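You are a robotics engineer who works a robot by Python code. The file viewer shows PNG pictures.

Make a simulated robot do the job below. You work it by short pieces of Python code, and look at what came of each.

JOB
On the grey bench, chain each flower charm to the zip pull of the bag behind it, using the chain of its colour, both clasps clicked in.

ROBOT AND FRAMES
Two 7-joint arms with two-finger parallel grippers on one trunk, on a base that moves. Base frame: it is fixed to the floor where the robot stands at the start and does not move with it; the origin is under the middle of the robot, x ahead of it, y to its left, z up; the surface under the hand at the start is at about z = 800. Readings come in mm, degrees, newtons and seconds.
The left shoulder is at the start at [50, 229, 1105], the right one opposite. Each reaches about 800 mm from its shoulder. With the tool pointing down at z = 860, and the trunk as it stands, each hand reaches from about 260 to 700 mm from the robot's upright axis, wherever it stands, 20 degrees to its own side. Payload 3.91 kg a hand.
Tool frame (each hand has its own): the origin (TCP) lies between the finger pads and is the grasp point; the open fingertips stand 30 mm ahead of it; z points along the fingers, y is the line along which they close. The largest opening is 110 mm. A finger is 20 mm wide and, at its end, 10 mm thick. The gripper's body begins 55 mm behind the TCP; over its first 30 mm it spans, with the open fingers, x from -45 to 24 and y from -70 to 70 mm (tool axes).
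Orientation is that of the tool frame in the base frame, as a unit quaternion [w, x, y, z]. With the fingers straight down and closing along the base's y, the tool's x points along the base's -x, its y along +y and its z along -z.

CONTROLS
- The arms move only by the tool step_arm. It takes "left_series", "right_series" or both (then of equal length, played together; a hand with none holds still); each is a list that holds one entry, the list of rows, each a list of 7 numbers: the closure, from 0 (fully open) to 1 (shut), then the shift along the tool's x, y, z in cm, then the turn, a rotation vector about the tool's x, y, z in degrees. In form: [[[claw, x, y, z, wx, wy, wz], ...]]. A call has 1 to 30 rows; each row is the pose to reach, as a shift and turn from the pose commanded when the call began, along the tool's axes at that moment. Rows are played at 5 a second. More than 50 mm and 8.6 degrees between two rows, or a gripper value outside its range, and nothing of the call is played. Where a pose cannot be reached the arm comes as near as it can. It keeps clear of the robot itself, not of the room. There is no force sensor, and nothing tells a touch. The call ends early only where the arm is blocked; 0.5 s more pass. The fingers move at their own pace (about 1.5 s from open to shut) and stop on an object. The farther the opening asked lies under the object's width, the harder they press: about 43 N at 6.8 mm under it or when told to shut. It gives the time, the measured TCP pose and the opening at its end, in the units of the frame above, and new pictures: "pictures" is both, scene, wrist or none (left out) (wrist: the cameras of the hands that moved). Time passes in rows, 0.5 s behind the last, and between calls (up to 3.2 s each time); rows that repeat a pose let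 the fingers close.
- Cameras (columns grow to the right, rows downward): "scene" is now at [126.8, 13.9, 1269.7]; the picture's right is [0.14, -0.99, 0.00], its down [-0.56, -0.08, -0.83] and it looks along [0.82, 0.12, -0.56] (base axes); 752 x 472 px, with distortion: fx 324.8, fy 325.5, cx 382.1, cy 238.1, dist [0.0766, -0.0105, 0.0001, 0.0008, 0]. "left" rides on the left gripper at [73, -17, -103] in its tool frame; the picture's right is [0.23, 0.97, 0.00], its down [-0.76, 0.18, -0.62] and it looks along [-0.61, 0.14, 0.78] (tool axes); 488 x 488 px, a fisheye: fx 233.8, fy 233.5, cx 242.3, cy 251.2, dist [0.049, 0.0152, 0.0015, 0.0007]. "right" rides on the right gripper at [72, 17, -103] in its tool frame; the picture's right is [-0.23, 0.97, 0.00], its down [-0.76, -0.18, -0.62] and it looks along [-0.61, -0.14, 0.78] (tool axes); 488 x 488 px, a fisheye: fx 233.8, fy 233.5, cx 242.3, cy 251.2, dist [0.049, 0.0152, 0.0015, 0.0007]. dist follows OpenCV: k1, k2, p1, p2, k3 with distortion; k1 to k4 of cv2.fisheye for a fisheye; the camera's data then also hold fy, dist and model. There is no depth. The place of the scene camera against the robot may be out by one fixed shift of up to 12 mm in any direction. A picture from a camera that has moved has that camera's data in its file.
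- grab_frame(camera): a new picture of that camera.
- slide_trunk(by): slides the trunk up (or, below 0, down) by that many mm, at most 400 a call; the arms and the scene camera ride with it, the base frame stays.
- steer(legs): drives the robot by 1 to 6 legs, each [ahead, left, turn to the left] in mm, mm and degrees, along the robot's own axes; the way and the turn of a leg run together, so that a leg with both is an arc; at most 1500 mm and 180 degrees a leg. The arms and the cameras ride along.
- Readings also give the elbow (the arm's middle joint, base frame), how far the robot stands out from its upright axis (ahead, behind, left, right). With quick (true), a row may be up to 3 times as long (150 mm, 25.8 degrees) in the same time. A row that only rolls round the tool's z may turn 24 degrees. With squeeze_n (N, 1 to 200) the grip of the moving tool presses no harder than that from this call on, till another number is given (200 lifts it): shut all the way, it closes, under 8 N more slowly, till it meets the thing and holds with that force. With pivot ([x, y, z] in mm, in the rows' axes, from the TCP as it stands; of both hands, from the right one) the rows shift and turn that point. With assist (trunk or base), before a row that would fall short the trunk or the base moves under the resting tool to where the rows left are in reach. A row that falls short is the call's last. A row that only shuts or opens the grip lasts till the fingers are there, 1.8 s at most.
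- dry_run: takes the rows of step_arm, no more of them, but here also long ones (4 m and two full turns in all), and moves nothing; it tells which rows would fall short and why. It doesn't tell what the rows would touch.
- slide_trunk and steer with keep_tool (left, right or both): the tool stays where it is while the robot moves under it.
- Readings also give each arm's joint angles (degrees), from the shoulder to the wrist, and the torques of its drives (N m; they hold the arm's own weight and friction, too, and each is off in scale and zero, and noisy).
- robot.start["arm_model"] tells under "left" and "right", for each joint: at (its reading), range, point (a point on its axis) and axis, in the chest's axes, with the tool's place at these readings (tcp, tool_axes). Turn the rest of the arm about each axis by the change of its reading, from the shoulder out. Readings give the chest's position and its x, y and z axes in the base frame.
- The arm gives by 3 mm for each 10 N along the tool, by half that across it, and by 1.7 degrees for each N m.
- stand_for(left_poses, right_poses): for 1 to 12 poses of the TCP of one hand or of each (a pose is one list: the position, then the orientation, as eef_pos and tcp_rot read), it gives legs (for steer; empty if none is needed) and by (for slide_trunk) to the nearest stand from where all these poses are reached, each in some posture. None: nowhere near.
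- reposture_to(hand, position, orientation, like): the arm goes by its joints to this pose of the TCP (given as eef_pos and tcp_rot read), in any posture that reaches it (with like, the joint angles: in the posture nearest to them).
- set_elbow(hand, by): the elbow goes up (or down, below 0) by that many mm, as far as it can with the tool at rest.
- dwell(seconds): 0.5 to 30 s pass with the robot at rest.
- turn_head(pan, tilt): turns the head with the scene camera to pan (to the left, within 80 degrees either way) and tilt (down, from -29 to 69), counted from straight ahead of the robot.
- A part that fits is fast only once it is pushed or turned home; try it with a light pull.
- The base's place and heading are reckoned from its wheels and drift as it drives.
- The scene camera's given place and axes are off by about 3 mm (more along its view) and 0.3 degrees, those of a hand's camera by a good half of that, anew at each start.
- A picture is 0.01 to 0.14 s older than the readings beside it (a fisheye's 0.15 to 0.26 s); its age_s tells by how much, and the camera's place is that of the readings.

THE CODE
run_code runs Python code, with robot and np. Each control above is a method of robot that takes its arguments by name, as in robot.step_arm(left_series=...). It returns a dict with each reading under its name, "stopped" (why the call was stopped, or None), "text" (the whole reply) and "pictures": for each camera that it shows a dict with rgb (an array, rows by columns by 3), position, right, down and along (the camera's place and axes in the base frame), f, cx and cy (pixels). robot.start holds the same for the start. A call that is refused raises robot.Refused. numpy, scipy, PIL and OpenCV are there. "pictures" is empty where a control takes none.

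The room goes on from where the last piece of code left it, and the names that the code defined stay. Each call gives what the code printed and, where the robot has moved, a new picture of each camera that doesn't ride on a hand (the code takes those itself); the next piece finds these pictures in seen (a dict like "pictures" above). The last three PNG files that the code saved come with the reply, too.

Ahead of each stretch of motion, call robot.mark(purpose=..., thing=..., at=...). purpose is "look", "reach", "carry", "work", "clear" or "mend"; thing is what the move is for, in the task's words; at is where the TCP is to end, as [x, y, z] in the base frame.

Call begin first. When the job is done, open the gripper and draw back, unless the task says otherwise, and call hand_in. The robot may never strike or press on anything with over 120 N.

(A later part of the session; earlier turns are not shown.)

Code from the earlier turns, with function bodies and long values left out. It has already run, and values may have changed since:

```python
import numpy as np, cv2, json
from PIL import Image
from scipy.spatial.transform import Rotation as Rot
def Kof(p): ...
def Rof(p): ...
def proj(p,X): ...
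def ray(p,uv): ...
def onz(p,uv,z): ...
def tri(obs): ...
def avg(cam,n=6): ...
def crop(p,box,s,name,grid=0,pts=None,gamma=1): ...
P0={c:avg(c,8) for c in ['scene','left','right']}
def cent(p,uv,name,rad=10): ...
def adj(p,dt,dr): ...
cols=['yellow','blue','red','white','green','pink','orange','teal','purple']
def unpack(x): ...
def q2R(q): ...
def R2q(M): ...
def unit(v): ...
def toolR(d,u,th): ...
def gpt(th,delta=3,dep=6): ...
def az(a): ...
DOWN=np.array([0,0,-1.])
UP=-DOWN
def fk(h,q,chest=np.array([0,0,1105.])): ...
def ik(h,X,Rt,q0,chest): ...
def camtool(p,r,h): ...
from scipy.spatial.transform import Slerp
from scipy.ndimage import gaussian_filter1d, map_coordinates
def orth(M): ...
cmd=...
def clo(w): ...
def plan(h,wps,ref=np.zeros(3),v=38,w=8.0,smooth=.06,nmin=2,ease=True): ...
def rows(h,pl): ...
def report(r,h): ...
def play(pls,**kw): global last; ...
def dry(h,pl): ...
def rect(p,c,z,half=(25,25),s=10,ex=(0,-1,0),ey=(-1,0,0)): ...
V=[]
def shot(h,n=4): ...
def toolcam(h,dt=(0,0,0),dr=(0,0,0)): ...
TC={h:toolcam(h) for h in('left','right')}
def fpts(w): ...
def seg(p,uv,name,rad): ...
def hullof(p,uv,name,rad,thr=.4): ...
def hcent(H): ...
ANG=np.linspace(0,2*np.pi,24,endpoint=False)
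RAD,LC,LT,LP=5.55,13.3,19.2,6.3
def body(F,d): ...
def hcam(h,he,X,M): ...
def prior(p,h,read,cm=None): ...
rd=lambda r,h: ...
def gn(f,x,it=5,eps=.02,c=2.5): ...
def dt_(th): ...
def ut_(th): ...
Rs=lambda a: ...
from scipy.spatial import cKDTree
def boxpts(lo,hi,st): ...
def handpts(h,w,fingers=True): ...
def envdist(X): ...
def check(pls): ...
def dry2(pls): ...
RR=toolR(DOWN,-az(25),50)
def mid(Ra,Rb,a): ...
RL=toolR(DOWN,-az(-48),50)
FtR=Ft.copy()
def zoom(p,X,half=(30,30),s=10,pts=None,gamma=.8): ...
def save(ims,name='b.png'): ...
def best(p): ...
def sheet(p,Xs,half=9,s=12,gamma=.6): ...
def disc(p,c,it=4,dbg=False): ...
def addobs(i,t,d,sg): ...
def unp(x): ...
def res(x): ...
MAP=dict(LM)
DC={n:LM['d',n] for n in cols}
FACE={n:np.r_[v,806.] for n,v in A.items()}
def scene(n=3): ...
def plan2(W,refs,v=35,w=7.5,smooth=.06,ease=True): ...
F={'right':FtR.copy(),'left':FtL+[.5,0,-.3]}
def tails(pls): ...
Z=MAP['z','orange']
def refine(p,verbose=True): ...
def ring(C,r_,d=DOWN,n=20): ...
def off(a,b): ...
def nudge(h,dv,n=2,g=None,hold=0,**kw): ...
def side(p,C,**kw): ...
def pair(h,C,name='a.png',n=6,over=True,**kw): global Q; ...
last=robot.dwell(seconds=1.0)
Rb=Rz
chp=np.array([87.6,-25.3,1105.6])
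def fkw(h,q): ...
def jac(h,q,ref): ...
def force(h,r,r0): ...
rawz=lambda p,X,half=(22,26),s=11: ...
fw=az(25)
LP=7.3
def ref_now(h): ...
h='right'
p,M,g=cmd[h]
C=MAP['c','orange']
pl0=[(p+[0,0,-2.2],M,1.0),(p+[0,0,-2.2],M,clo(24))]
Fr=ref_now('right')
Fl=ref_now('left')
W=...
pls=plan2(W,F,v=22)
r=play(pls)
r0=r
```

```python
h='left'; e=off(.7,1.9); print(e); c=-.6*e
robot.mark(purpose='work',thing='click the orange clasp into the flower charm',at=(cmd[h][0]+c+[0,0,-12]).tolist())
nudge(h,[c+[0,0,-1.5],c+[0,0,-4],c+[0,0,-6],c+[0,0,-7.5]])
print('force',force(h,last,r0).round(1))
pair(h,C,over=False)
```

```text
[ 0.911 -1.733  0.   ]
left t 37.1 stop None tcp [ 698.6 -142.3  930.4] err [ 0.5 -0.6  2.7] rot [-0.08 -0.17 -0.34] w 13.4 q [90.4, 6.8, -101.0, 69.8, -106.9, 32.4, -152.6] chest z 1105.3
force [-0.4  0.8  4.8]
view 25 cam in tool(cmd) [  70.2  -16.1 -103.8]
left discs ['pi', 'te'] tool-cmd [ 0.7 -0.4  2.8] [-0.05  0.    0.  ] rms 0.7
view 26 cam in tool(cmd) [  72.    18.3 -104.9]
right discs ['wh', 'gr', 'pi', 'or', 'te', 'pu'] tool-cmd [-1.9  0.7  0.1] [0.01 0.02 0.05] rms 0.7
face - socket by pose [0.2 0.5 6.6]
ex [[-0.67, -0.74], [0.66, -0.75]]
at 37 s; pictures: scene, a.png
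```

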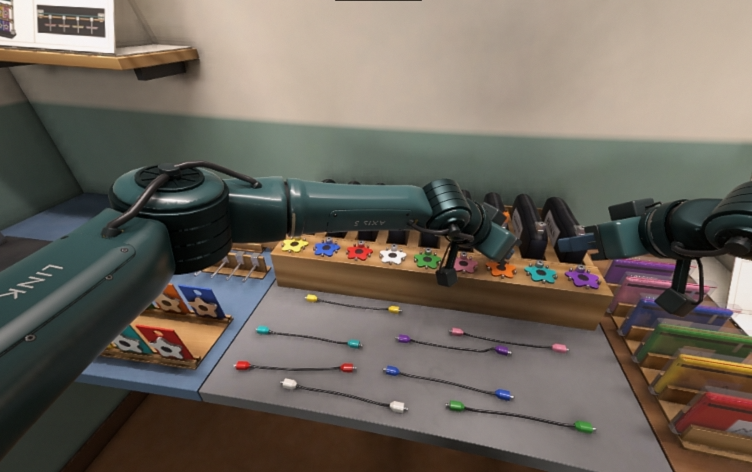

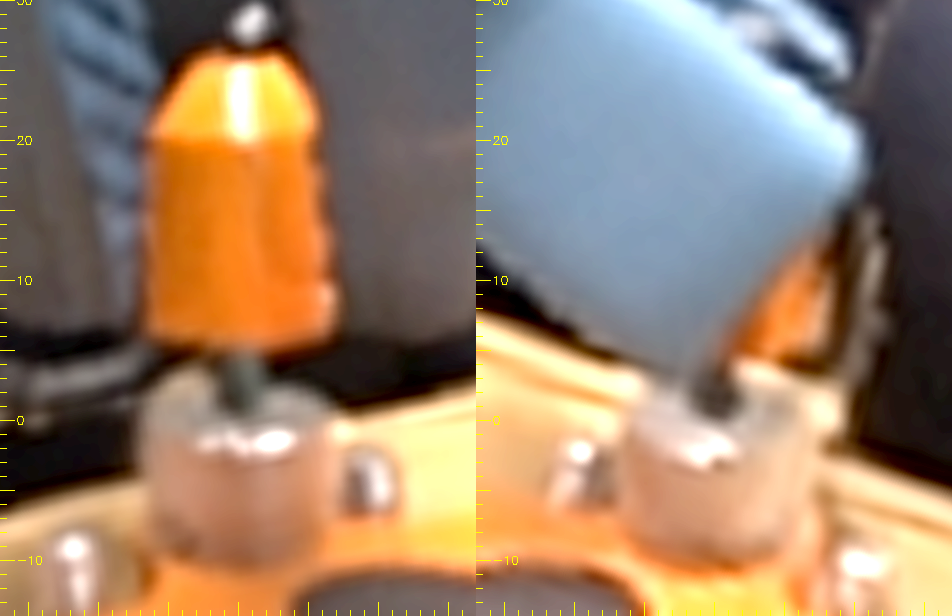

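```python
def press(h,C,a,deep=9.5,pull=3.3):
    f=az(a); z0=(ref_now(h)-C)[2]; dn=-(z0+deep); up=pull-z0
    dv=[k*(dn*UP+1.2*f) for k in(.3,.58,.82,1,1,1)]+[dn*UP*.6+up*UP*.4+.7*f,dn*UP*.2+up*UP*.8+.2*f,up*UP]
    return nudge(h,dv)
press(h,C,-48)
print('force',force(h,last,r0).round(1))
pair(h,C,over=False)
```

```text
left t 39.4 stop None tcp [ 697.5 -142.6  926.1] err [-0.6 -0.9 -1.1] rot [ 0.28  0.12 -0.22] w 13.3 q [90.1, 6.7, -101.2, 69.7, -107.1, 32.5, -152.5] chest z 1105.1
force [ 2.3 -1.7 -1.5]
view 27 cam in tool(cmd) [  70.9  -17.6 -102.8]
left discs ['pi', 'te'] tool-cmd [-0.4 -0.8 -1.2] [-0.03  0.01  0.  ] rms 0.6
view 28 cam in tool(cmd) [  71.9   17.3 -104.5]
right discs ['gr', 'pi', 'or', 'te', 'pu'] tool-cmd [-1.3  0.  -0.3] [0.01 0.02 0.05] rms 1.8
face - socket by pose [-1.   0.3  2. ]
ex [[-0.66, -0.75], [0.67, -0.75]]
at 39 s; pictures: scene, a.png
```

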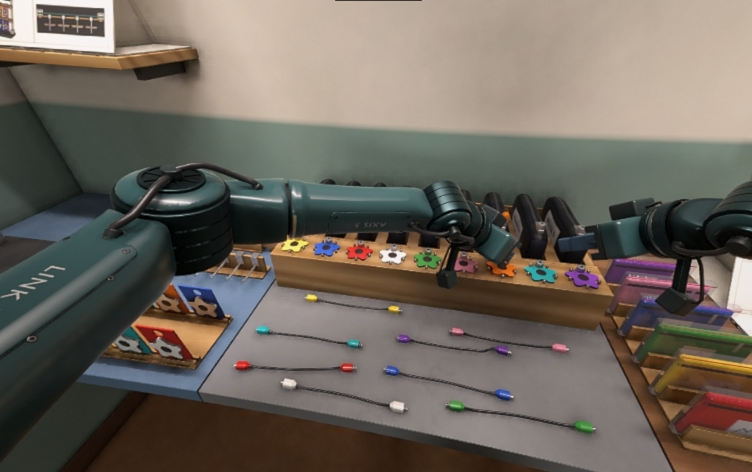

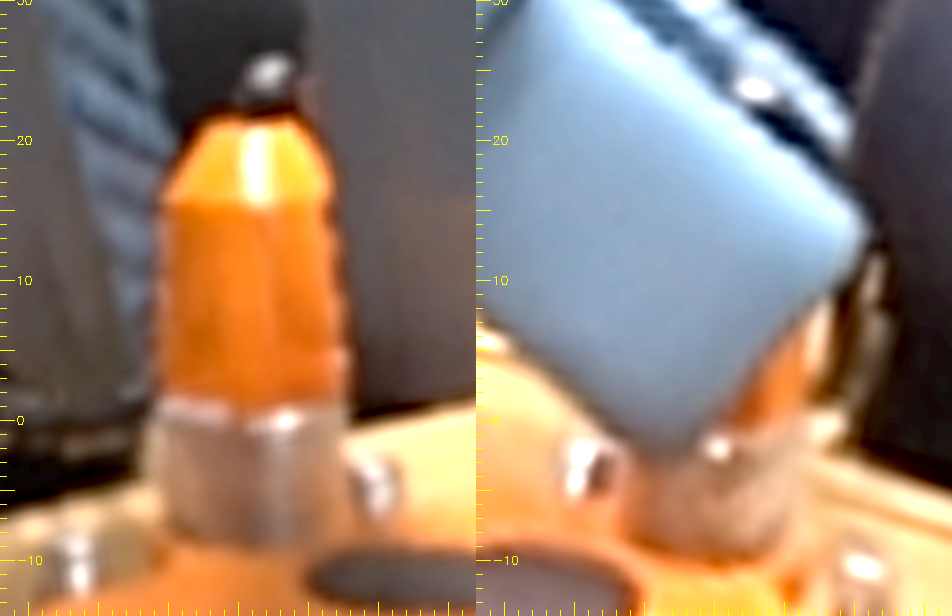

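```python
print('basket rim/foot',onz(V[0],[(8,329),(68,330),(35,424)],280).round(),onz(V[0],[(68,330),(50,380)],0).round())
print('stand',onz(P0['right'],[(34,150),(53,150),(34,126)],0).round())
print('wheels',onz(P0['left'],[(173,28),(205,40),(300,50)],50).round())
Image.fromarray(np.hstack([crop(V[0],(0,130,200,450),2.4,None,gamma=.6),crop(V[1],(0,130,200,450),2.4,None,gamma=.6)])).save('a.png')
ch2=np.array([87.6,-100,1105])
for n in ['teal','purple','pink','green']:
  for pick in('left','right'):
    out=n.ljust(7)
    for hh in('left','right'):
        sg=1 if hh=='right' else -1; X_=MAP['z' if hh==pick else 'c',n]+[0,0,15]
        for a in range(55,-11,-5):
            Rt=toolR(DOWN,-az(a*sg),50); q,e=ik(hh,X_-Rt@FtR,Rt,np.array([95,35,-100,90,-120,45,-130.]),ch2)
            if e<.5 and q[6]>-152: break
        out+=' %s%s az %d %s %.0f'%(hh[0],'z' if hh==pick else 'c',a*sg,q.round().astype(int).tolist(),e)
    print(out)
```

```text
basket rim/foot [[-939. -325.  280.]
 [-366. -331.  280.]
 [-976. -933.  280.]] [[ -727.  -401.    -0.]
 [-1088.  -767.     0.]]
stand [[  287. -1468.     0.]
 [  348. -1325.     0.]
 [  166. -1377.     0.]]
wheels [[ 102. -312.   50.]
 [ 138. -157.   50.]
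 [  78.  268.   50.]]
teal    lz az -35 [96, 2, -100, 61, -108, 40, -142] 0 rc az 35 [94, 46, -104, 97, -112, 32, -149] 0
teal    lc az -45 [94, 8, -105, 75, -112, 33, -142] 0 rz az 25 [97, 38, -100, 87, -112, 41, -143] 0
purple  lz az -35 [94, -12, -97, 46, -107, 42, -146] 0 rc az 25 [90, 54, -99, 101, -121, 38, -141] 0
purple  lc az -45 [92, -3, -102, 64, -111, 35, -143] 0 rz az 20 [96, 46, -98, 90, -113, 42, -144] 0
pink    lz az -35 [97, 23, -101, 77, -104, 37, -150] 0 rc az 40 [95, 26, -105, 88, -116, 33, -140] 0
pink    lc az -40 [95, 29, -106, 89, -114, 32, -142] 0 rz az 35 [97, 21, -101, 75, -105, 38, -148] 0
green   lz az -30 [97, 31, -101, 82, -107, 38, -148] 0 rc az 45 [95, 16, -106, 79, -108, 31, -146] 0
green   lc az -35 [94, 38, -104, 94, -117, 34, -142] 0 rz az 35 [97, 10, -101, 67, -106, 39, -145] 0
at 39 s; pictures: a.png
```

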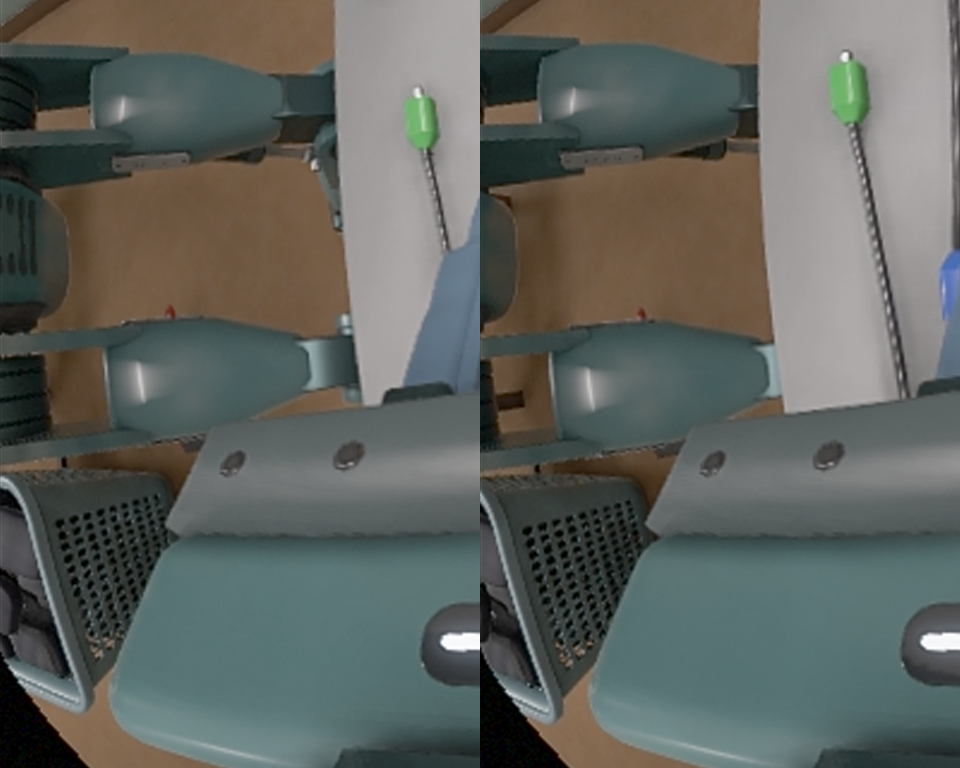

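```python
def release(h,dz,w=25):
    p,M,g=cmd[h]; return play({h:[(p+[0,0,-dz],M,1.0),(p+[0,0,-dz],M,clo(w))]})
h='left'
robot.mark(purpose='clear',thing='orange clasp in the flower charm',at=(cmd[h][0]-cmd[h][1][:,2]*30).tolist())
release(h,2.0,26)
FP=gpt(50,13.2,4.6); Fl=ref_now(h); Rp=toolR(az(-90),UP,50)
def via(h,Ft_): return cmd[h][0]+cmd[h][1]@Ft_
Fl=via(h,FP)
T_=FACE['tealR']+[0,75,35]
pl=plan(h,[(Fl-RL[:,2]*35,RL,clo(28)),((640,-30,945),mid(RL,Rp,.35),clo(30)),(T_+[10,-25,45],mid(RL,Rp,.85),clo(30)),(T_,Rp,clo(30))],ref=FP,v=35,w=7.5)
dry2({h:pl})
```

```text
left t 40.1 stop None tcp [ 699.2 -141.8  925.2] err [ 1.1 -0.1  0. ] rot [ 0.26 -0.04 -0.34] w 26.0 q [90.0, 6.7, -101.2, 69.7, -107.5, 32.3, -152.3] chest z 1105.2
clear: {'lbench': (36.4, 21), 'lblock': (21.4, 0), 'lbags': (13.6, 0), 'lside': (43.3, 21), 'hands': (68.0, 0)}
22 rows: every row is in reach
at 40 s; pictures: scene
```

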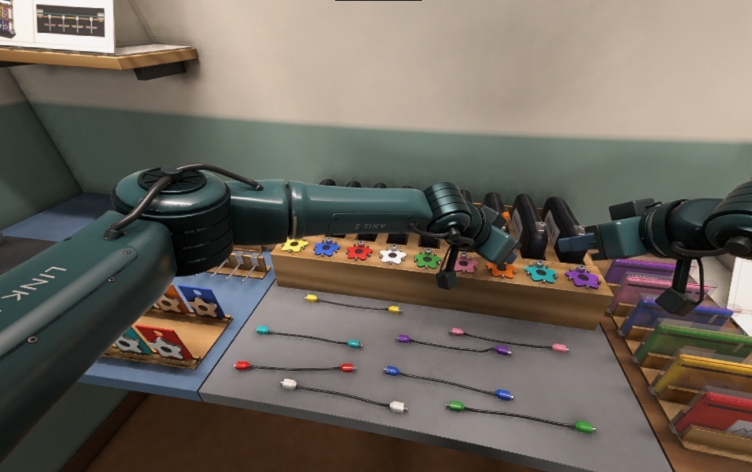

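```python
robot.mark(purpose='reach',thing='teal chain, first clasp',at=(pl[-1][0]+[0,-75,0]).tolist())
r=play({h:pl}); rb=r
pre={k:refine(shot(k,3)) for k in('right',)}; s_pre=scene(4)
r=robot.steer(legs=[[0,-75,0]]); last=r
print(r['stopped'],r['robot x, y, heading'],r['chest position'],r['chest axes'],rb['chest position'],rb['chest axes'])
for k in cmd: print(k,np.array(r[k+'_eef_pos'])-cmd[k][0],np.degrees(Rot.from_matrix(q2R(r[k+'_tcp_rot'])@cmd[k][1].T).as_rotvec()).round(2))
s_post=scene(4)
def scenefit(s):
    ob=[]
    for n in cols:
        uv,m=disc(s,DC[n])
        if m<.2: ob.append((n,uv))
    print([(n[:2],(onz(s,uv,DC[n][2])[0]-DC[n])[:2].round(1).tolist()) for n,uv in ob])
scenefit(s_pre); scenefit(s_post)
```

```text
left t 44.9 stop None tcp [557.1 180.  865.9] err [ 1.1 -0.2  0.1] rot [ 0.16 -0.   -0.  ] w 29.9 q [79.6, 59.9, -93.5, 95.5, -59.2, 57.8, -68.1] chest z 1108.0
view 29 cam in tool(cmd) [  72.    17.3 -104.4]
right discs ['wh', 'gr', 'pi', 'or', 'te', 'pu'] tool-cmd [-1.   0.2 -0.6] [0.02 0.02 0.04] rms 1.1
None [91.2, -101.0, -0.1] [86.6, -102.8, 1107.4] [[1.0, -0.0042, 0.0], [0.0042, 1.0, 0.0003], [0.0, -0.0003, 1.0]] [87.9, -24.8, 1108.0] [[1.0, -0.0036, 0.0], [0.0036, 1.0, 0.0], [0.0, 0.0, 1.0]]
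right [ -0.347 -77.461  -0.698] [ 0.06 -0.02 -0.25]
left [ -0.076 -76.424  -0.009] [ 0.31 -0.21 -0.1 ]
[('bl', [-0.3, -0.0]), ('re', [-0.3, -0.2]), ('wh', [-0.2, -0.1]), ('gr', [-0.0, -0.0]), ('pi', [0.1, 0.0]), ('or', [-1.2, -0.2]), ('te', [-0.3, -0.2]), ('pu', [-0.3, 0.3])]
[('re', [-0.3, -0.6]), ('wh', [-0.5, -0.5]), ('gr', [-0.2, -0.3]), ('pi', [-0.1, -0.3]), ('or', [-1.4, -0.6]), ('te', [-0.2, -0.3]), ('pu', [-0.3, -0.2])]
at 47 s; pictures: scene
```

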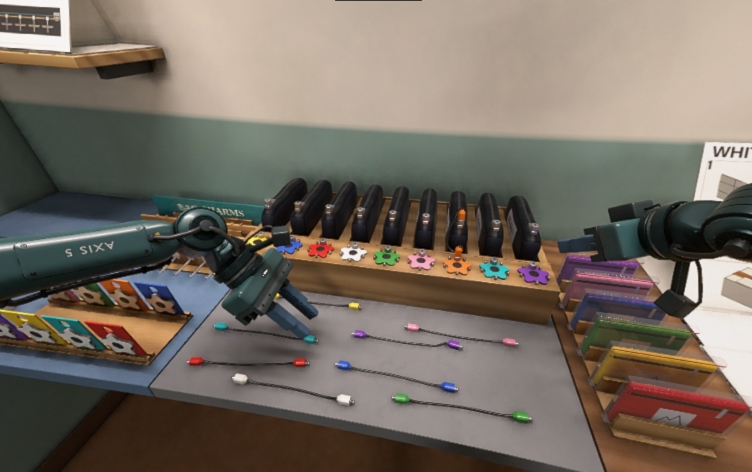

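```python
def rebase(s_pre,s_post,corr=(0,0,0)):
    global chp,Rb
    dR=Rot.from_matrix(Rof(s_post).T@Rof(s_pre)).as_rotvec()[2]; Rd=Rot.from_rotvec([0,0,dR]).as_matrix()
    t=s_post['position']+corr-Rd@s_pre['position']; t[2]=0; print('yaw',np.degrees(dR).round(3),'shift',(Rd@chp+t-chp).round(1))
    for k in cmd: cmd[k][0]=Rd@cmd[k][0]+t; cmd[k][1]=Rd@cmd[k][1]
    chp=Rd@chp+t; Rb=Rd@Rb
rebase(s_pre,s_post,np.array([0,.35,0]))
for k in cmd: report(last,k)
DONE={'orange'}
DC['orange']=DC['orange']+[-1.1,-.15,0]
NS=np.c_[np.cos(ANG),np.sin(ANG)]
def findclasp(q,name,F0,a0,show=True):
    d0=az(a0); uv=proj(q,F0-9*d0)[0]; H=hullof(q,uv,name,int(4200/np.linalg.norm(q['position']-F0)),.35); sup=(H@NS.T).max(0)
    def f(x): return np.r_[((proj(q,body(np.r_[x[:2],805.5],az(x[2])))@NS.T).max(0)+x[3]-sup)/.4,x[3]/.5]
    c=onz(q,hcent(H),805.5)[0]+8.6*d0
    x,rr,_=gn(f,[c[0],c[1],a0,0],4); Fc=np.r_[x[:2],805.5]; print(name,'face',Fc.round(1),'az %.1f bias %.2f rms %.2f'%(x[2],x[3],np.sqrt(np.mean(rr**2))),'vs map',(Fc-F0).round(1))
    if show: save([zoom(q,Fc-8*az(x[2]),(40,32),7,pts=[Fc+LP*az(x[2]),Fc+[0,0,5.5],Fc-LT*az(x[2])])],'a.png')
    return Fc,x[2]
h='left'; q=best(shot(h,3)); print('tool-cmd',(q['tool'][0]-cmd[h][0]).round(1))
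Fc,a=findclasp(q,'teal',FACE['tealR'],-90)
for n in('redR','purpleL','whiteR','blueL'):
    try: findclasp(q,n,FACE[n],90 if n[-1]=='L' else -90,False)
    except Exception as ex: print(n,ex)
```

```text
yaw -0.034 shift [ -0.4 -76.8  -0. ]
right t 46.5 stop None tcp [ 673.4 -339.7  970.9] err [ 0.2 -0.3 -0.7] rot [ 0.06 -0.02 -0.22] w 29.6 q [95.5, 59.6, -99.6, 103.1, -110.8, 38.3, -150.2] chest z 1107.4
left t 46.5 stop None tcp [555.9 103.8 865.8] err [ 0.2  0.6 -0. ] rot [ 0.31 -0.21 -0.06] w 29.9 q [79.7, 59.9, -93.5, 95.5, -59.2, 57.8, -68.1] chest z 1107.4
view 30 cam in tool(cmd) [  73.4  -17.6 -103.3]
tool-cmd [ 0.4 -0.1 -0.4]
teal face [556.   80.6 805.5] az -92.4 bias -0.17 rms 0.47 vs map [ 0.1  0.2 -0.5]
redR face [504.4  76.8 805.5] az -56.5 bias 8.12 rms 9.31 vs map [-6.6 -4.6 -0.5]
purpleL face [578.8  13.5 805.5] az 90.4 bias -0.66 rms 0.98 vs map [ 0.8 -0.9 -0.5]
whiteR face [460.5  -4.5 805.5] az -92.7 bias -0.37 rms 1.06 vs map [-2.8  1.3 -0.5]
blueL face [516.2  26.7 805.5] az 87.2 bias -0.42 rms 0.80 vs map [ 0.4 -0.7 -0.5]
at 47 s; pictures: a.png
```

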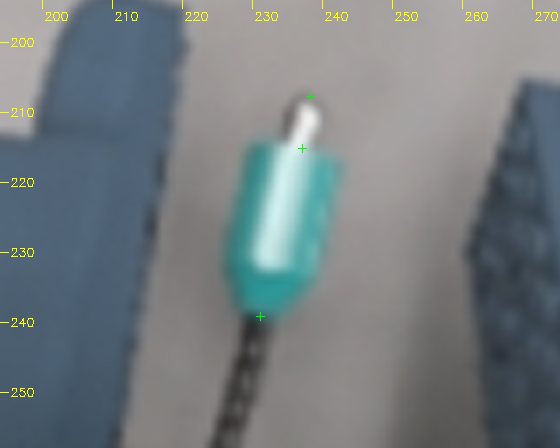

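```python
def pick(h,Fc,a,q,name,z=806.0,w=22,dx=0):
    Rp=toolR(az(a),UP,50); Fw=np.r_[Fc[:2],z]+np.r_[(cmd[h][0]-q['tool'][0])[:2]*.3,0]+[dx,0,0]
    pl=plan(h,[(Fw,Rp,clo(w))],ref=FP,v=14); pl+=[(pl[-1][0],Rp,1.0)]; check({h:pl})
    robot.mark(purpose='reach',thing=name+' chain, first clasp',at=pl[-1][0].tolist())
    play({h:pl}); F[h]=FP.copy(); return inhand(h)
def inhand(h,name='a.png'):
    p=shot(h,3); t=dict(TC[h]); t['rgb']=p['rgb']; Ft_=F[h]
    im=zoom(t,Ft_-6*dt_(50),(35,30),8,pts=[Ft_,Ft_+LP*dt_(50),Ft_-LT*dt_(50)]); 
    if name: save([im],name)
    return im
_=pick('left',Fc,-91.5,q,'teal')
```

```text
clear: {'lbench': (1.4, 4), 'lblock': (50.4, 4), 'hands': (382.4, 0)}
left t 48.3 stop None tcp [556.7 104.5 829.2] err [ 0.1 -0.9 -1.6] rot [ 0.21 -0.09  0.07] w 9.4 q [75.3, 57.9, -93.7, 91.9, -59.0, 56.2, -73.2] chest z 1107.4
view 31 cam in tool(cmd) [  73.7  -16.5 -102.4]
at 48 s; pictures: scene, a.png
```

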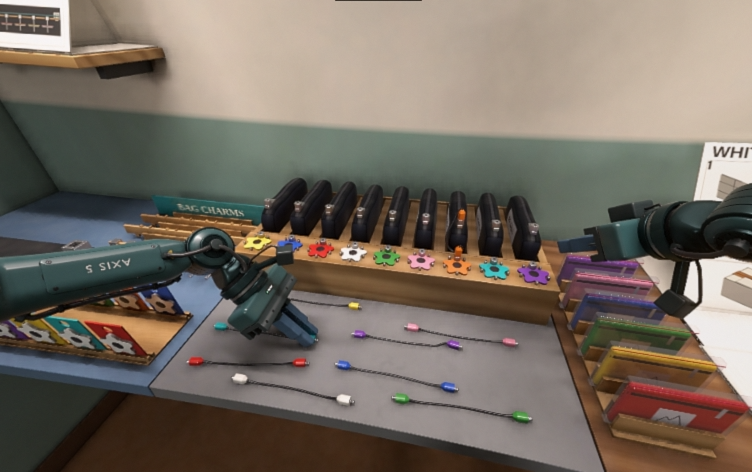

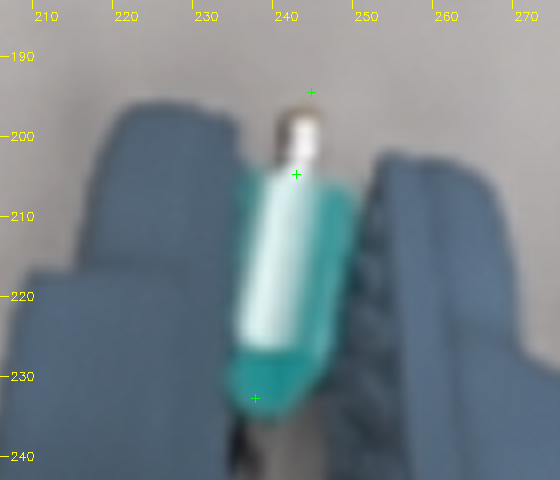

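```python
import inspect
def plan2(W,refs,v=35,w=7.5,smooth=.05,tail=(.75,.5,.25)):
    D={}; segs=[]
    for h,wps in W.items():
        p0,R0,g0=cmd[h]; Xs=[p0+R0@refs[h]]+[np.array(a[0],float) for a in wps]; Rs=[R0]+[a[1] for a in wps]; gs=[g0]+[a[2] for a in wps]; D[h]=(np.array(Xs),Rs,gs)
        segs.append([max(np.linalg.norm(Xs[i+1]-Xs[i])/v,np.degrees(Rot.from_matrix(Rs[i+1]@Rs[i].T).magnitude())/w,1e-3) for i in range(len(wps))])
    seg_=np.max(segs,0); s=np.r_[0,np.cumsum(seg_)]; N=400; t=np.linspace(0,s[-1],N); ds=1e-9; out={}
    def sm(A):
        if len(seg_)<2 or not smooth: return A
        E=np.r_[2*A[0]-A[:0:-1],A,2*A[-1]-A[-2::-1]]; return gaussian_filter1d(E,smooth*N,axis=0)[N-1:2*N-1]
    for h,(Xs,Rs,gs) in D.items():
        X=np.array([np.interp(t,s,Xs[:,k]) for k in range(3)]).T; Q_=Slerp(s,Rot.from_matrix(Rs))(np.clip(t,0,s[-1])).as_quat()
        for i in range(1,N):
            if Q_[i]@Q_[i-1]<0: Q_[i]*=-1
        RR_=Rot.from_quat(sm(Q_)); T=sm(X)-RR_.apply(refs[h]); out[h]=(T,Slerp(np.arange(N),RR_),np.interp(t,s,gs))
        ds=np.maximum(ds,np.maximum(np.linalg.norm(np.diff(T,axis=0),axis=1)/v,np.degrees((RR_[1:]*RR_[:-1].inv()).magnitude())/w))
    a=np.r_[0,np.cumsum(ds)]; n=max(0,int(np.ceil(a[-1]-.55-sum(tail)))); wt=np.r_[.55,np.ones(n),tail]
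    idx=np.interp(np.cumsum(wt)/wt.sum()*a[-1],a,np.arange(N)); ar=np.arange(N)
    return {h:[(np.array([np.interp(i,ar,T[:,k]) for k in range(3)]),sl(min(i,N-1)).as_matrix(),float(np.interp(i,ar,G_))) for i in idx] for h,(T,sl,G_) in out.items()}
FH=gpt(50,15.3,9.5)
other=lambda h:'left' if h=='right' else 'right'
def Rins(a): return toolR(DOWN,-az(a),50)
F['left']=gpt(50,12.7,5); F['right']=FH.copy()
J=dict(name='teal',A='left',B='right',aA=-38,aB=35)
def hang(J,Hf): return np.array(Hf)+7.7*az(J['aA'])+[0,0,-134.5]
Hf=np.array([610,-205,992.]); G=hang(J,Hf); RA=Rins(J['aA']); RB=Rins(J['aB']); R0=cmd['left'][1]; Fb=ref_now('right'); Rb0=cmd['right'][1]
pg=G-az(J['aB'])*45+[0,0,3]
W={'left':[((556,86,840),mid(R0,RA,.08),1),((558,108,915),mid(R0,RA,.35),1),((562,90,980),mid(R0,RA,.6),1),((590,-70,995),mid(R0,RA,.9),1),(Hf,RA,1)],
   'right':[(Fb,Rb0,clo(30)),(Fb,Rb0,clo(30)),(Fb+[-70,10,-5],mid(Rb0,RB,.4),clo(32)),(pg+[-15,-35,25],RB,clo(32)),(pg,RB,clo(32))]}
pls=plan2(W,F,v=36,w=8); dry2(pls)
```

```text
clear: {'rblock': (51.4, 21), 'rbags': (48.0, 0), 'rside': (-11.1, 17), 'lbench': (12.9, 0), 'lblock': (49.5, 0), 'hands': (68.2, 21)}
22 rows: every row is in reach
at 48 s; pictures: scene
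```

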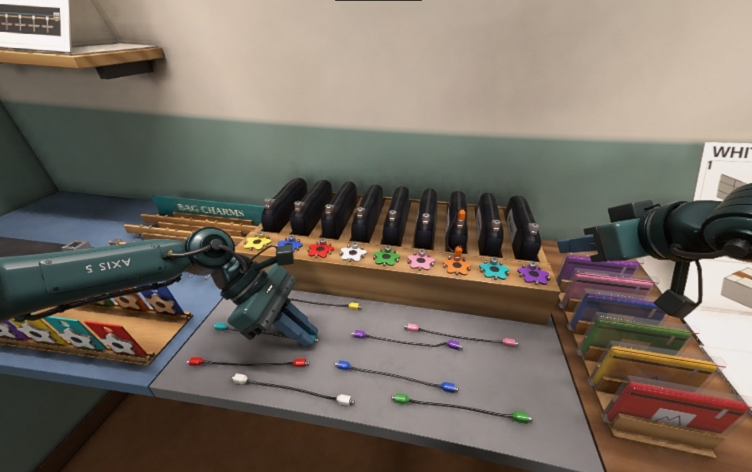

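```python
Hf=np.array([608,-135,995.]); J['aA']=-36; J['aB']=35; G=hang(J,Hf); RA=Rins(J['aA']); RB=Rins(J['aB']); pg=G-az(J['aB'])*45+[0,0,3]
W={'left':[((556,86,840),mid(R0,RA,.08),1),((558,108,915),mid(R0,RA,.38),1),((562,90,980),mid(R0,RA,.65),1),((590,-40,997),mid(R0,RA,.92),1),(Hf,RA,1)],
   'right':[(Fb,Rb0,clo(30)),(Fb+[-20,20,0],Rb0,clo(30)),(Fb+[-75,70,-5],mid(Rb0,RB,.5),clo(32)),(pg+[-5,-28,30],RB,clo(32)),(pg,RB,clo(32))]}
pls=plan2(W,F,v=36,w=8)
def check(pls):
    n=max(len(v) for v in pls.values()); mn={}
    for i in range(n):
        W={}
        for h in cmd:
            p,M,g=(pls[h][min(i,len(pls[h])-1)] if h in pls else cmd[h]); W[h]=p+handpts(h,max(110*(1-g),10))@M.T
            if h in pls:
                for k,v in envdist(W[h]).items():
                    if v<mn.get(h[0]+k,(1e9,))[0]: mn[h[0]+k]=(round(float(v),1),i)
        d=cKDTree(W['left']).query(W['right'])[0].min()
        if d<mn.get('hands',(1e9,))[0]: mn['hands']=(round(float(d),1),i)
    print('clear:',{k:v for k,v in mn.items() if v[0]<45 or k=='hands'}); return mn
def go(pls,purpose,thing,h,lim=4):
    n=max(len(v) for v in pls.values()); pls={k:v+[v[-1]]*(n-len(v)) for k,v in pls.items()}
    mn=check(pls); r=robot.dry_run(**{k+'_series':[rows(k,v[:30])] for k,v in pls.items()}); print(n,'rows:',r['text'][:500])
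    assert 'every row is in reach' in r['text'] and min(v[0] for v in mn.values())>lim and mn['hands'][0]>20,'not clear'
    robot.mark(purpose=purpose,thing=thing,at=pls[h][-1][0].tolist()); return play(pls)
r=go(pls,'carry','teal chain up to the other hand','left')
```

```text
clear: {'rside': (37.7, 14), 'lbench': (13.0, 0), 'hands': (65.3, 20)}
21 rows: every row is in reach
left t 53.0 stop None tcp [ 586.2 -121.8 1016.9] err [-2.1 -1.1 -2.4] rot [ 0.15 -0.21 -0.03] w 9.4 q [96.5, 29.4, -91.2, 113.2, -125.9, 58.9, -120.0] chest z 1107.2
right t 53.0 stop None tcp [ 560.6 -175.9  891.7] err [-0.5  0.9  1.3] rot [-0.09  0.01 -0.12] w 31.1 q [80.9, 46.4, -99.1, 122.6, -147.8, 48.8, -116.8] chest z 1107.2
at 53 s; pictures: scene
```

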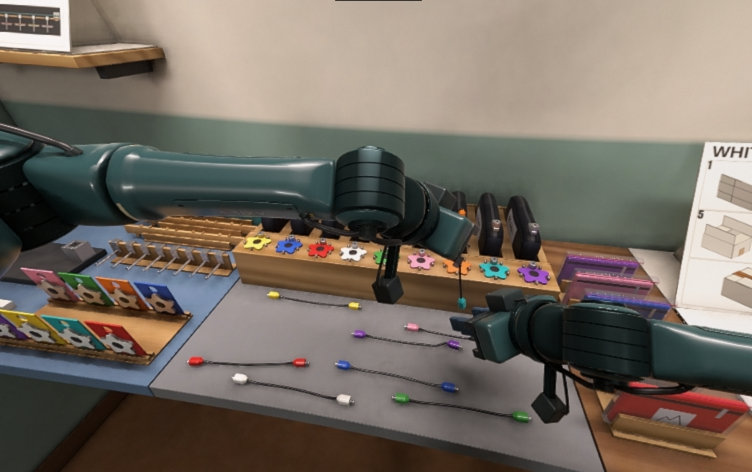

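```python
def findhang(J,G):
    global QH
    QH={k:refine(shot(k,3)) if k==J['A'] else best(shot(k,3)) for k in(J['A'],J['B'])}
    Hs={}
    for k,q in QH.items():
        H=hullof(q,proj(q,G+[0,0,9])[0],J['name'],20,.45); Hs[k]=(H@NS.T).max(0)
    def f(x): return np.concatenate([((proj(q,body(x[:3],DOWN))@NS.T).max(0)+x[3]-Hs[k])/.4 for k,q in QH.items()]+[[x[3]/.5]])
    x,rr,_=gn(f,np.r_[G,0],4); Fh=x[:3]; print('hanging face',Fh.round(1),'vs guess',(Fh-G).round(1),'bias %.2f rms %.2f'%(x[3],np.sqrt(np.mean(rr**2))))
    save([zoom(q,Fh+[0,0,9],(30,28),7,pts=[Fh,Fh+LP*DOWN,Fh-LT*DOWN]) for q in QH.values()],'a.png'); return Fh
Fh=findhang(J,G)
```

```text
view 32 cam in tool(cmd) [  75.8  -18.3 -102.1]
left discs ['wh', 'gr', 'pi', 'or', 'te', 'pu'] tool-cmd [-1.4 -0.7 -3.2] [-0.03  0.05 -0.01] rms 0.5
view 33 cam in tool(cmd) [  71.    16.6 -103.5]
hanging face [ 612.  -141.7  858.4] vs guess [-2.3 -2.2 -2.1] bias -0.44 rms 2.05
at 58 s; pictures: a.png
```

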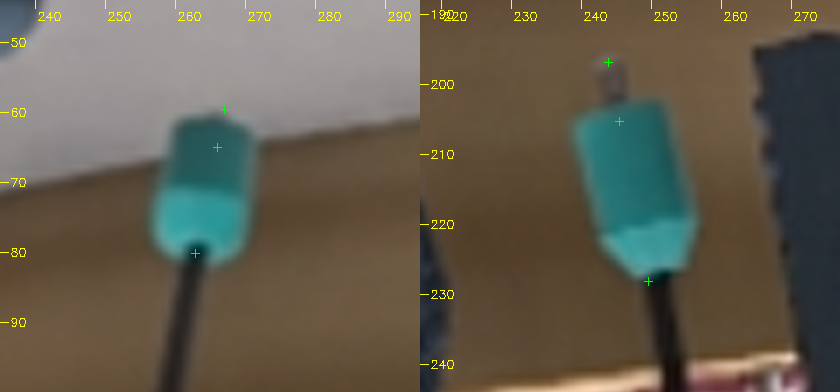

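```python
def fithang(J,G,show=False):
    Hs={}
    for k,q in QH.items():
        H=hullof(q,proj(q,G+[0,0,9])[0],J['name'],20,.45); Hs[k]=(H@NS.T).max(0)
    def f(x): return np.concatenate([((proj(q,body(x[:3],DOWN))@NS.T).max(0)+x[3+i]-Hs[k])/(.4 if k==J['B'] else 1.5) for i,(k,q) in enumerate(QH.items())]+[x[3:]/1.])
    x,rr,_=gn(f,np.r_[G,0,0],4); Fh=x[:3]; print('hanging face',Fh.round(1),'vs guess',(Fh-G).round(1),'bias',x[3:].round(2),'rms %.2f'%np.sqrt(np.mean(rr**2)))
    if show: save([zoom(q,Fh+[0,0,9],(30,28),7,pts=[Fh,Fh+LP*DOWN,Fh-LT*DOWN]) for q in QH.values()],'a.png')
    return Fh
def findhang(J,G):
    global QH
    QH={k:refine(shot(k,3)) if k==J['A'] else best(shot(k,3)) for k in(J['A'],J['B'])}; return fithang(J,G,True)
def grab(J,Fh):
    h=J['B']; RB=Rins(J['aB']); Fw=Fh+(cmd[h][0]-QH[h]['tool'][0])*.3; F[h]=FH.copy()
    pl=plan2({h:[(Fw,RB,clo(26))]},F,v=18,tail=(.6,.25))[h]; pl+=[(pl[-1][0],RB,1.0)]
    go({h:pl},'reach',J['name']+' chain, hanging second clasp',h); return inhand(h)
Fh=fithang(J,G); _=grab(J,Fh)
```

```text
hanging face [ 611.6 -141.5  858.1] vs guess [-2.6 -2.  -2.4] bias [-0.5  -0.36] rms 1.08
clear: {'rblock': (24.2, 3), 'hands': (37.8, 4)}
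5 rows: every row is in reach
right t 60.9 stop None tcp [ 594.5 -152.4  886.4] err [-0.8  0.5  1.6] rot [-0.09  0.01 -0.12] w 13.3 q [80.9, 39.6, -98.6, 113.7, -145.5, 46.8, -118.4] chest z 1107.2
view 34 cam in tool(cmd) [  70.7   18.3 -103.2]
at 61 s; pictures: scene, a.png
```

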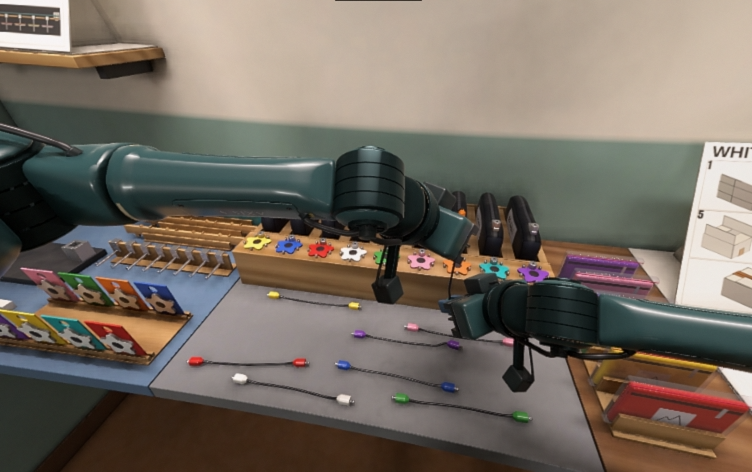

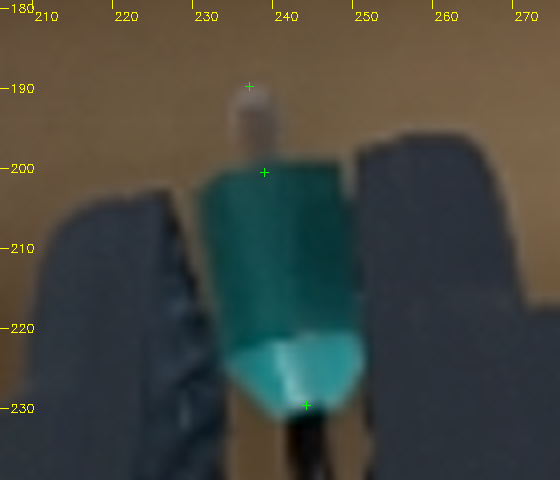

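```python
_env=envdist
def envdist(X):
    o=_env(X); d=1e3
    for n in DONE:
        for t in 'cz':
            c=MAP[t,n]; dd=np.c_[np.hypot(X[:,0]-c[0],X[:,1]-c[1])-8,X[:,2]-c[2]-25]; d=min(d,np.linalg.norm(np.maximum(dd,0),axis=1).min())
    o['done']=d; return o
def tozip(J,aW):
    A_,B_=J['A'],J['B']; sg=1 if B_=='left' else -1; Z=MAP['z',J['name']]; a0=ref_now(A_); b0=ref_now(B_); RA0=cmd[A_][1]; RB0=cmd[B_][1]
    RA=Rins(J['aZ']); RW=Rins(aW); top=Z+[0,0,32]
    a1=a0+(top-a0)*.1; a2=a0+(top-a0)*.58; a2[2]=max(a2[2],992)
    W={A_:[(a1,mid(RA0,RA,.1),1),(a2,mid(RA0,RA,.6),1),(top,RA,1),(Z+[0,0,LP+4.5],RA,1)],
       B_:[(a1+[-5,60*sg,-95],mid(RB0,RW,.2),1),(a2+[-38,96*sg,-33],mid(RB0,RW,.7),1),(Z+[-50,96*sg,39],RW,1),(Z+[-50,96*sg,39],RW,1)]}
    pls=plan2(W,F,v=26,w=6,tail=(.6,.35,.15)); tails(pls); r=go(pls,'carry',J['name']+' chain, first clasp to the zip pull',A_); J['r0']=r
    pair(A_,Z); return Z
import io,contextlib
_shot=shot
def shot(h,n=4):
    with contextlib.redirect_stdout(io.StringIO()): return _shot(h,n)
def report(r,h):
    p=np.array(r[h+'_eef_pos']); print(h,'t',r['time_s'],'stop',r['stopped'],'err',(p-cmd[h][0]).round(1),'w',r[h+'_width'],'q',np.round(r[h+'_joint angles']).astype(int).tolist())
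J['aZ']=-36
Z=tozip(J,22)
```

```text
tail gap [130, 120, 113, 108, 104, 103, 105, 106, 106, 107, 108, 110, 111]
clear: {'rblock': (25.9, 1), 'rside': (40.4, 4), 'lbags': (5.0, 12), 'ldone': (25.4, 12), 'hands': (38.3, 0)}
13 rows: every row is in reach
left t 64.3 stop None err [-1.7 -0.5 -1.4] w 9.4 q [90, 3, -92, 62, -114, 44, -146]
right t 64.3 stop None err [-1.8  1.   0.6] w 13.3 q [98, 55, -96, 100, -109, 45, -148]
left discs ['or', 'pu'] tool-cmd [-1.8 -1.1 -1.3] [ 0.    0.02 -0.04] rms 0.7
right discs ['wh', 'gr', 'pi', 'or', 'te', 'pu'] tool-cmd [-2.  -0.7  0.4] [0.02 0.02 0.05] rms 0.6
face - socket by pose [-1.8 -1.  10.5]
ex [[-0.49, -0.87], [0.57, -0.82]]
at 64 s; pictures: scene, a.png
```

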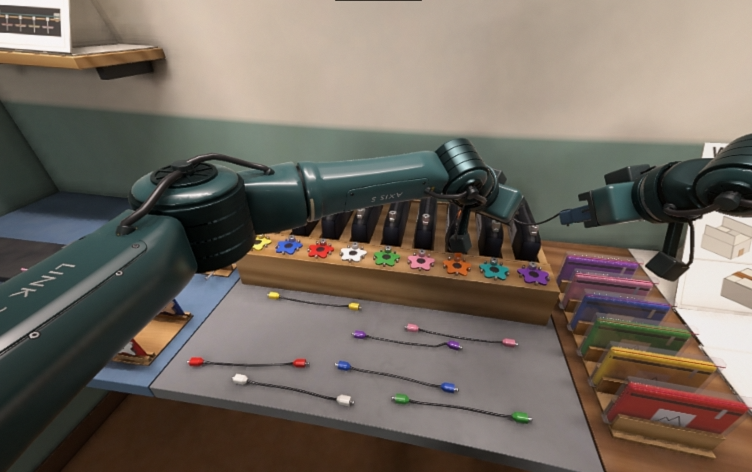

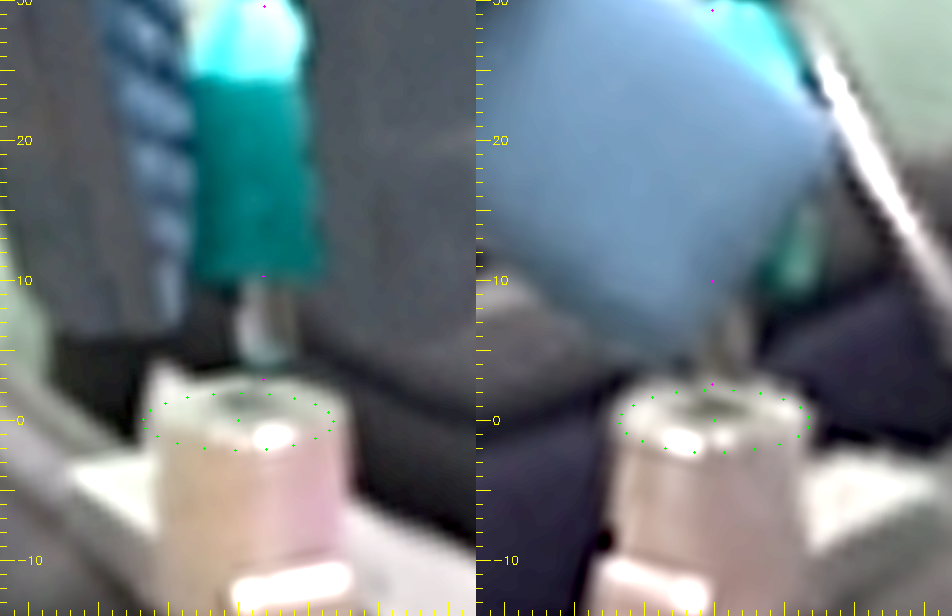

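```python
def enter(h,C,a,b,what,zt=3.6):
    e=off(a,b); o=Q[h]['tool'][0]-cmd[h][0]; o[2]=0; c=-(e-.5*o); dz=zt-(ref_now(h)-C)[2]; print('e',e.round(1),'corr',c.round(1),'dz %.1f'%dz)
    robot.mark(purpose='work',thing='click the %s clasp into the %s'%(J['name'],what),at=(cmd[h][0]+c+[0,0,dz-zt]).tolist())
    nudge(h,[c+[0,0,dz*k] for k in(.15,.5,.8,1)]); print('force',force(h,last,J['r0']).round(1)); pair(h,C,over=False,n=4,s=10)
_pair=pair
def pair(h,C,name='a.png',n=6,over=True,**kw):
    with contextlib.redirect_stdout(io.StringIO()) as f: _pair(h,C,name,n,over,**kw)
    print([l for l in f.getvalue().split('\n') if l.startswith('face')][0],'tool-cmd',(Q[h]['tool'][0]-cmd[h][0]).round(1))
enter('left',Z,1.0,.8,'zip pull')
```

```text
e [-0.1 -1.1  0. ] corr [-0.8  0.5 -0. ] dz -8.2
left t 65.4 stop None err [ 0.  -1.4  3.2] w 9.4 q [90, 3, -92, 62, -115, 43, -145]
force [-2.7  1.9  6.7]
face - socket by pose [-1.2 -0.3  5.7] tool-cmd [-0.6 -0.8  2. ]
at 65 s; pictures: scene, a.png
```

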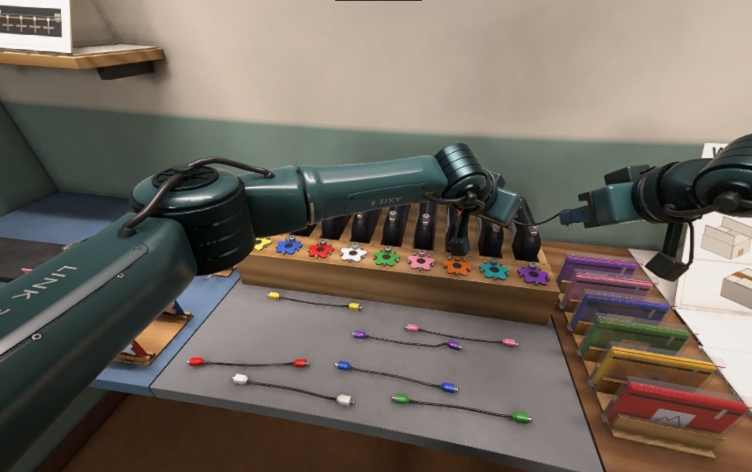

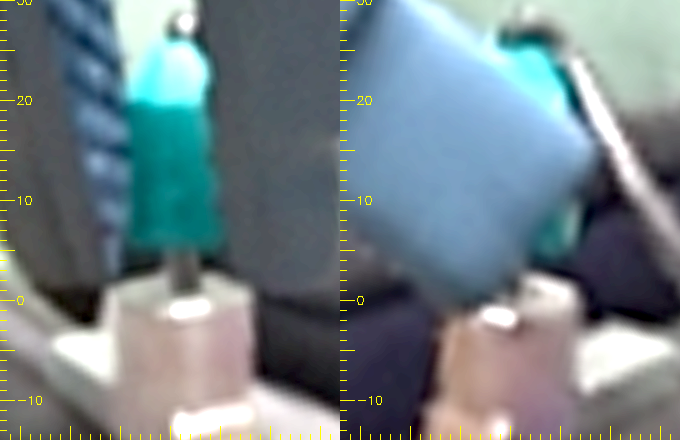

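```python
def seat(h,C,a,deep=9.5,pull=4.0):
    press(h,C,a,deep,pull); print('force',force(h,last,J['r0']).round(1)); pair(h,C,n=4,s=10)
seat('left',Z,J['aZ'])
```

```text
left t 67.6 stop None err [-1.8 -0.1 -1.3] w 9.4 q [90, 3, -92, 62, -115, 43, -146]
force [ 0.1  0.1 -1.2]
face - socket by pose [-0.9 -0.3  2.9] tool-cmd [-0.2 -0.9 -1.1]
at 68 s; pictures: scene, a.png
```

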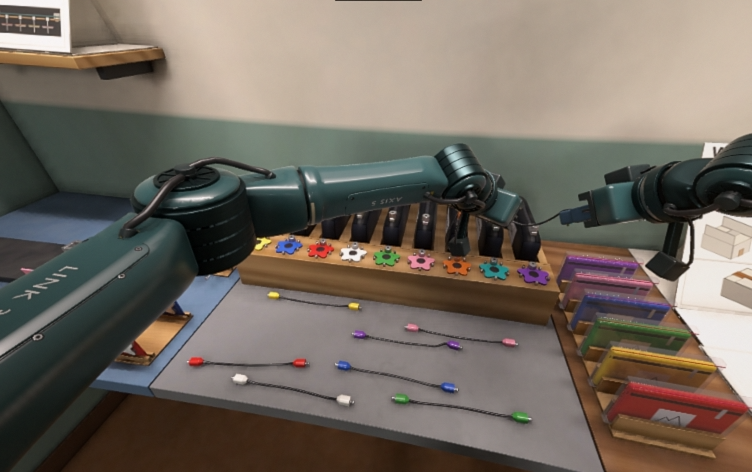

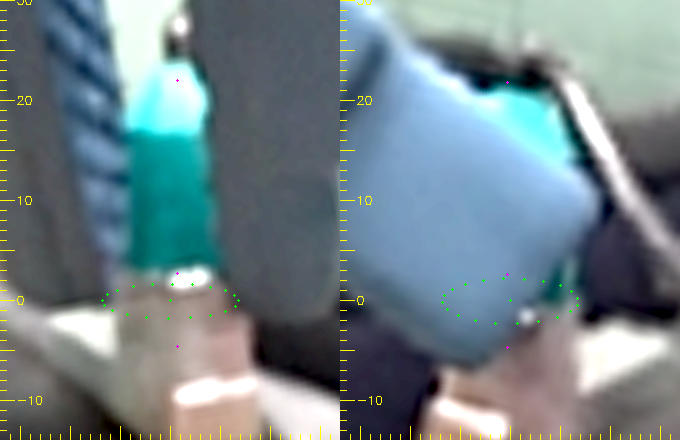

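```python
report(last,'right'); print(last['chest position'])
_pair('left',Z,n=4,s=10)
```

```text
right t 67.6 stop None err [-0.6  0.4  1.9] w 13.3 q [98, 55, -96, 100, -109, 45, -148]
[87.3, -102.0, 1109.4]
left discs [] tool-cmd [-0.2 -0.9 -1.1] [0. 0. 0.] rms 0.0
right discs ['wh', 'gr', 'pi', 'or', 'te', 'pu'] tool-cmd [-1.9 -0.6  0.4] [-0.01  0.03  0.03] rms 0.6
face - socket by pose [-0.9 -0.3  2.9]
ex [[-0.49, -0.87], [0.57, -0.82]]
at 68 s; pictures: a.png
```

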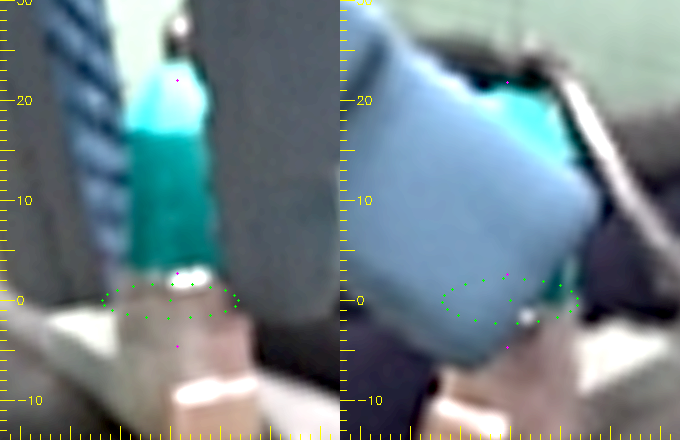

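```python
def refine(p,verbose=True):
    h=p['hand']; X,M=prior(p,h,p['read'],p['cmd']); X=(3*X-.6*p['cmd'][0])/2.4
    def mk(x): return X+x[:3],Rot.from_rotvec(np.radians(x[3:])).as_matrix()@M
    x=np.zeros(6)
    for it in range(2):
        q=hcam(h,np.zeros(6),*mk(x)); q['rgb']=p['rgb']; ob=[]
        for n in cols:
            if n in SKIP: continue
            for dz in((0,) if it else (0,2,-2)):
                q2=dict(q); q2['position']=q['position']+[0,0,dz]; uv,m=disc(q2,DC[n])
                if m<.16 and np.linalg.norm(uv-proj(q,DC[n])[0])<max(2.5,234*4.5/np.linalg.norm(DC[n]-q['position'])): ob.append((n,uv,(.2 if m<.11 else .3)*(2 if n in DONE else 1))); break
        def f(x):
            c=hcam(h,np.zeros(6),*mk(x)); return np.concatenate([x/([.9]*3+[.09]*3)]+[(proj(c,DC[n])[0]-uv)/sg for n,uv,sg in ob])
        x,rr,_=gn(f,x,2)
    q=hcam(h,np.zeros(6),*mk(x)); q['rgb']=p['rgb']; q['tool']=mk(x); q['hand']=h; q['nd']=len(ob)
    if verbose: print(h,'discs',[o[0][:2] for o in ob],'tool-cmd',(q['tool'][0]-p['cmd'][0]).round(1),x[3:].round(2),'rms %.1f'%np.sqrt(np.mean(rr**2)))
    return q
SKIP=set()
def pair(h,C,name='a.png',n=6,over=True,**kw):
    with contextlib.redirect_stdout(io.StringIO()) as f: _pair(h,C,name,n,over,**kw)
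    print([l for l in f.getvalue().split('\n') if l.startswith('face')][0],'tool-cmd',(Q[h]['tool'][0]-cmd[h][0]).round(1),'discs',Q[h]['nd'],Q[other(h)]['nd'])
robot.mark(purpose='work',thing='light pull on the teal clasp in the zip pull',at=(cmd['left'][0]+[0,0,3]).tolist())
nudge('left',[0,0,3]); print('force',force('left',last,J['r0']).round(1)); pair('left',Z,n=4,s=10)
```

```text
left t 68.3 stop None err [-0.8 -1.1 -0.1] w 9.4 q [90, 3, -92, 62, -115, 43, -145]
force [ 0.5 -0.7 -1.7]
face - socket by pose [-1.  -0.2  4.6] tool-cmd [-0.3 -0.8 -2.5] discs 3 6
at 68 s; pictures: scene, a.png
```

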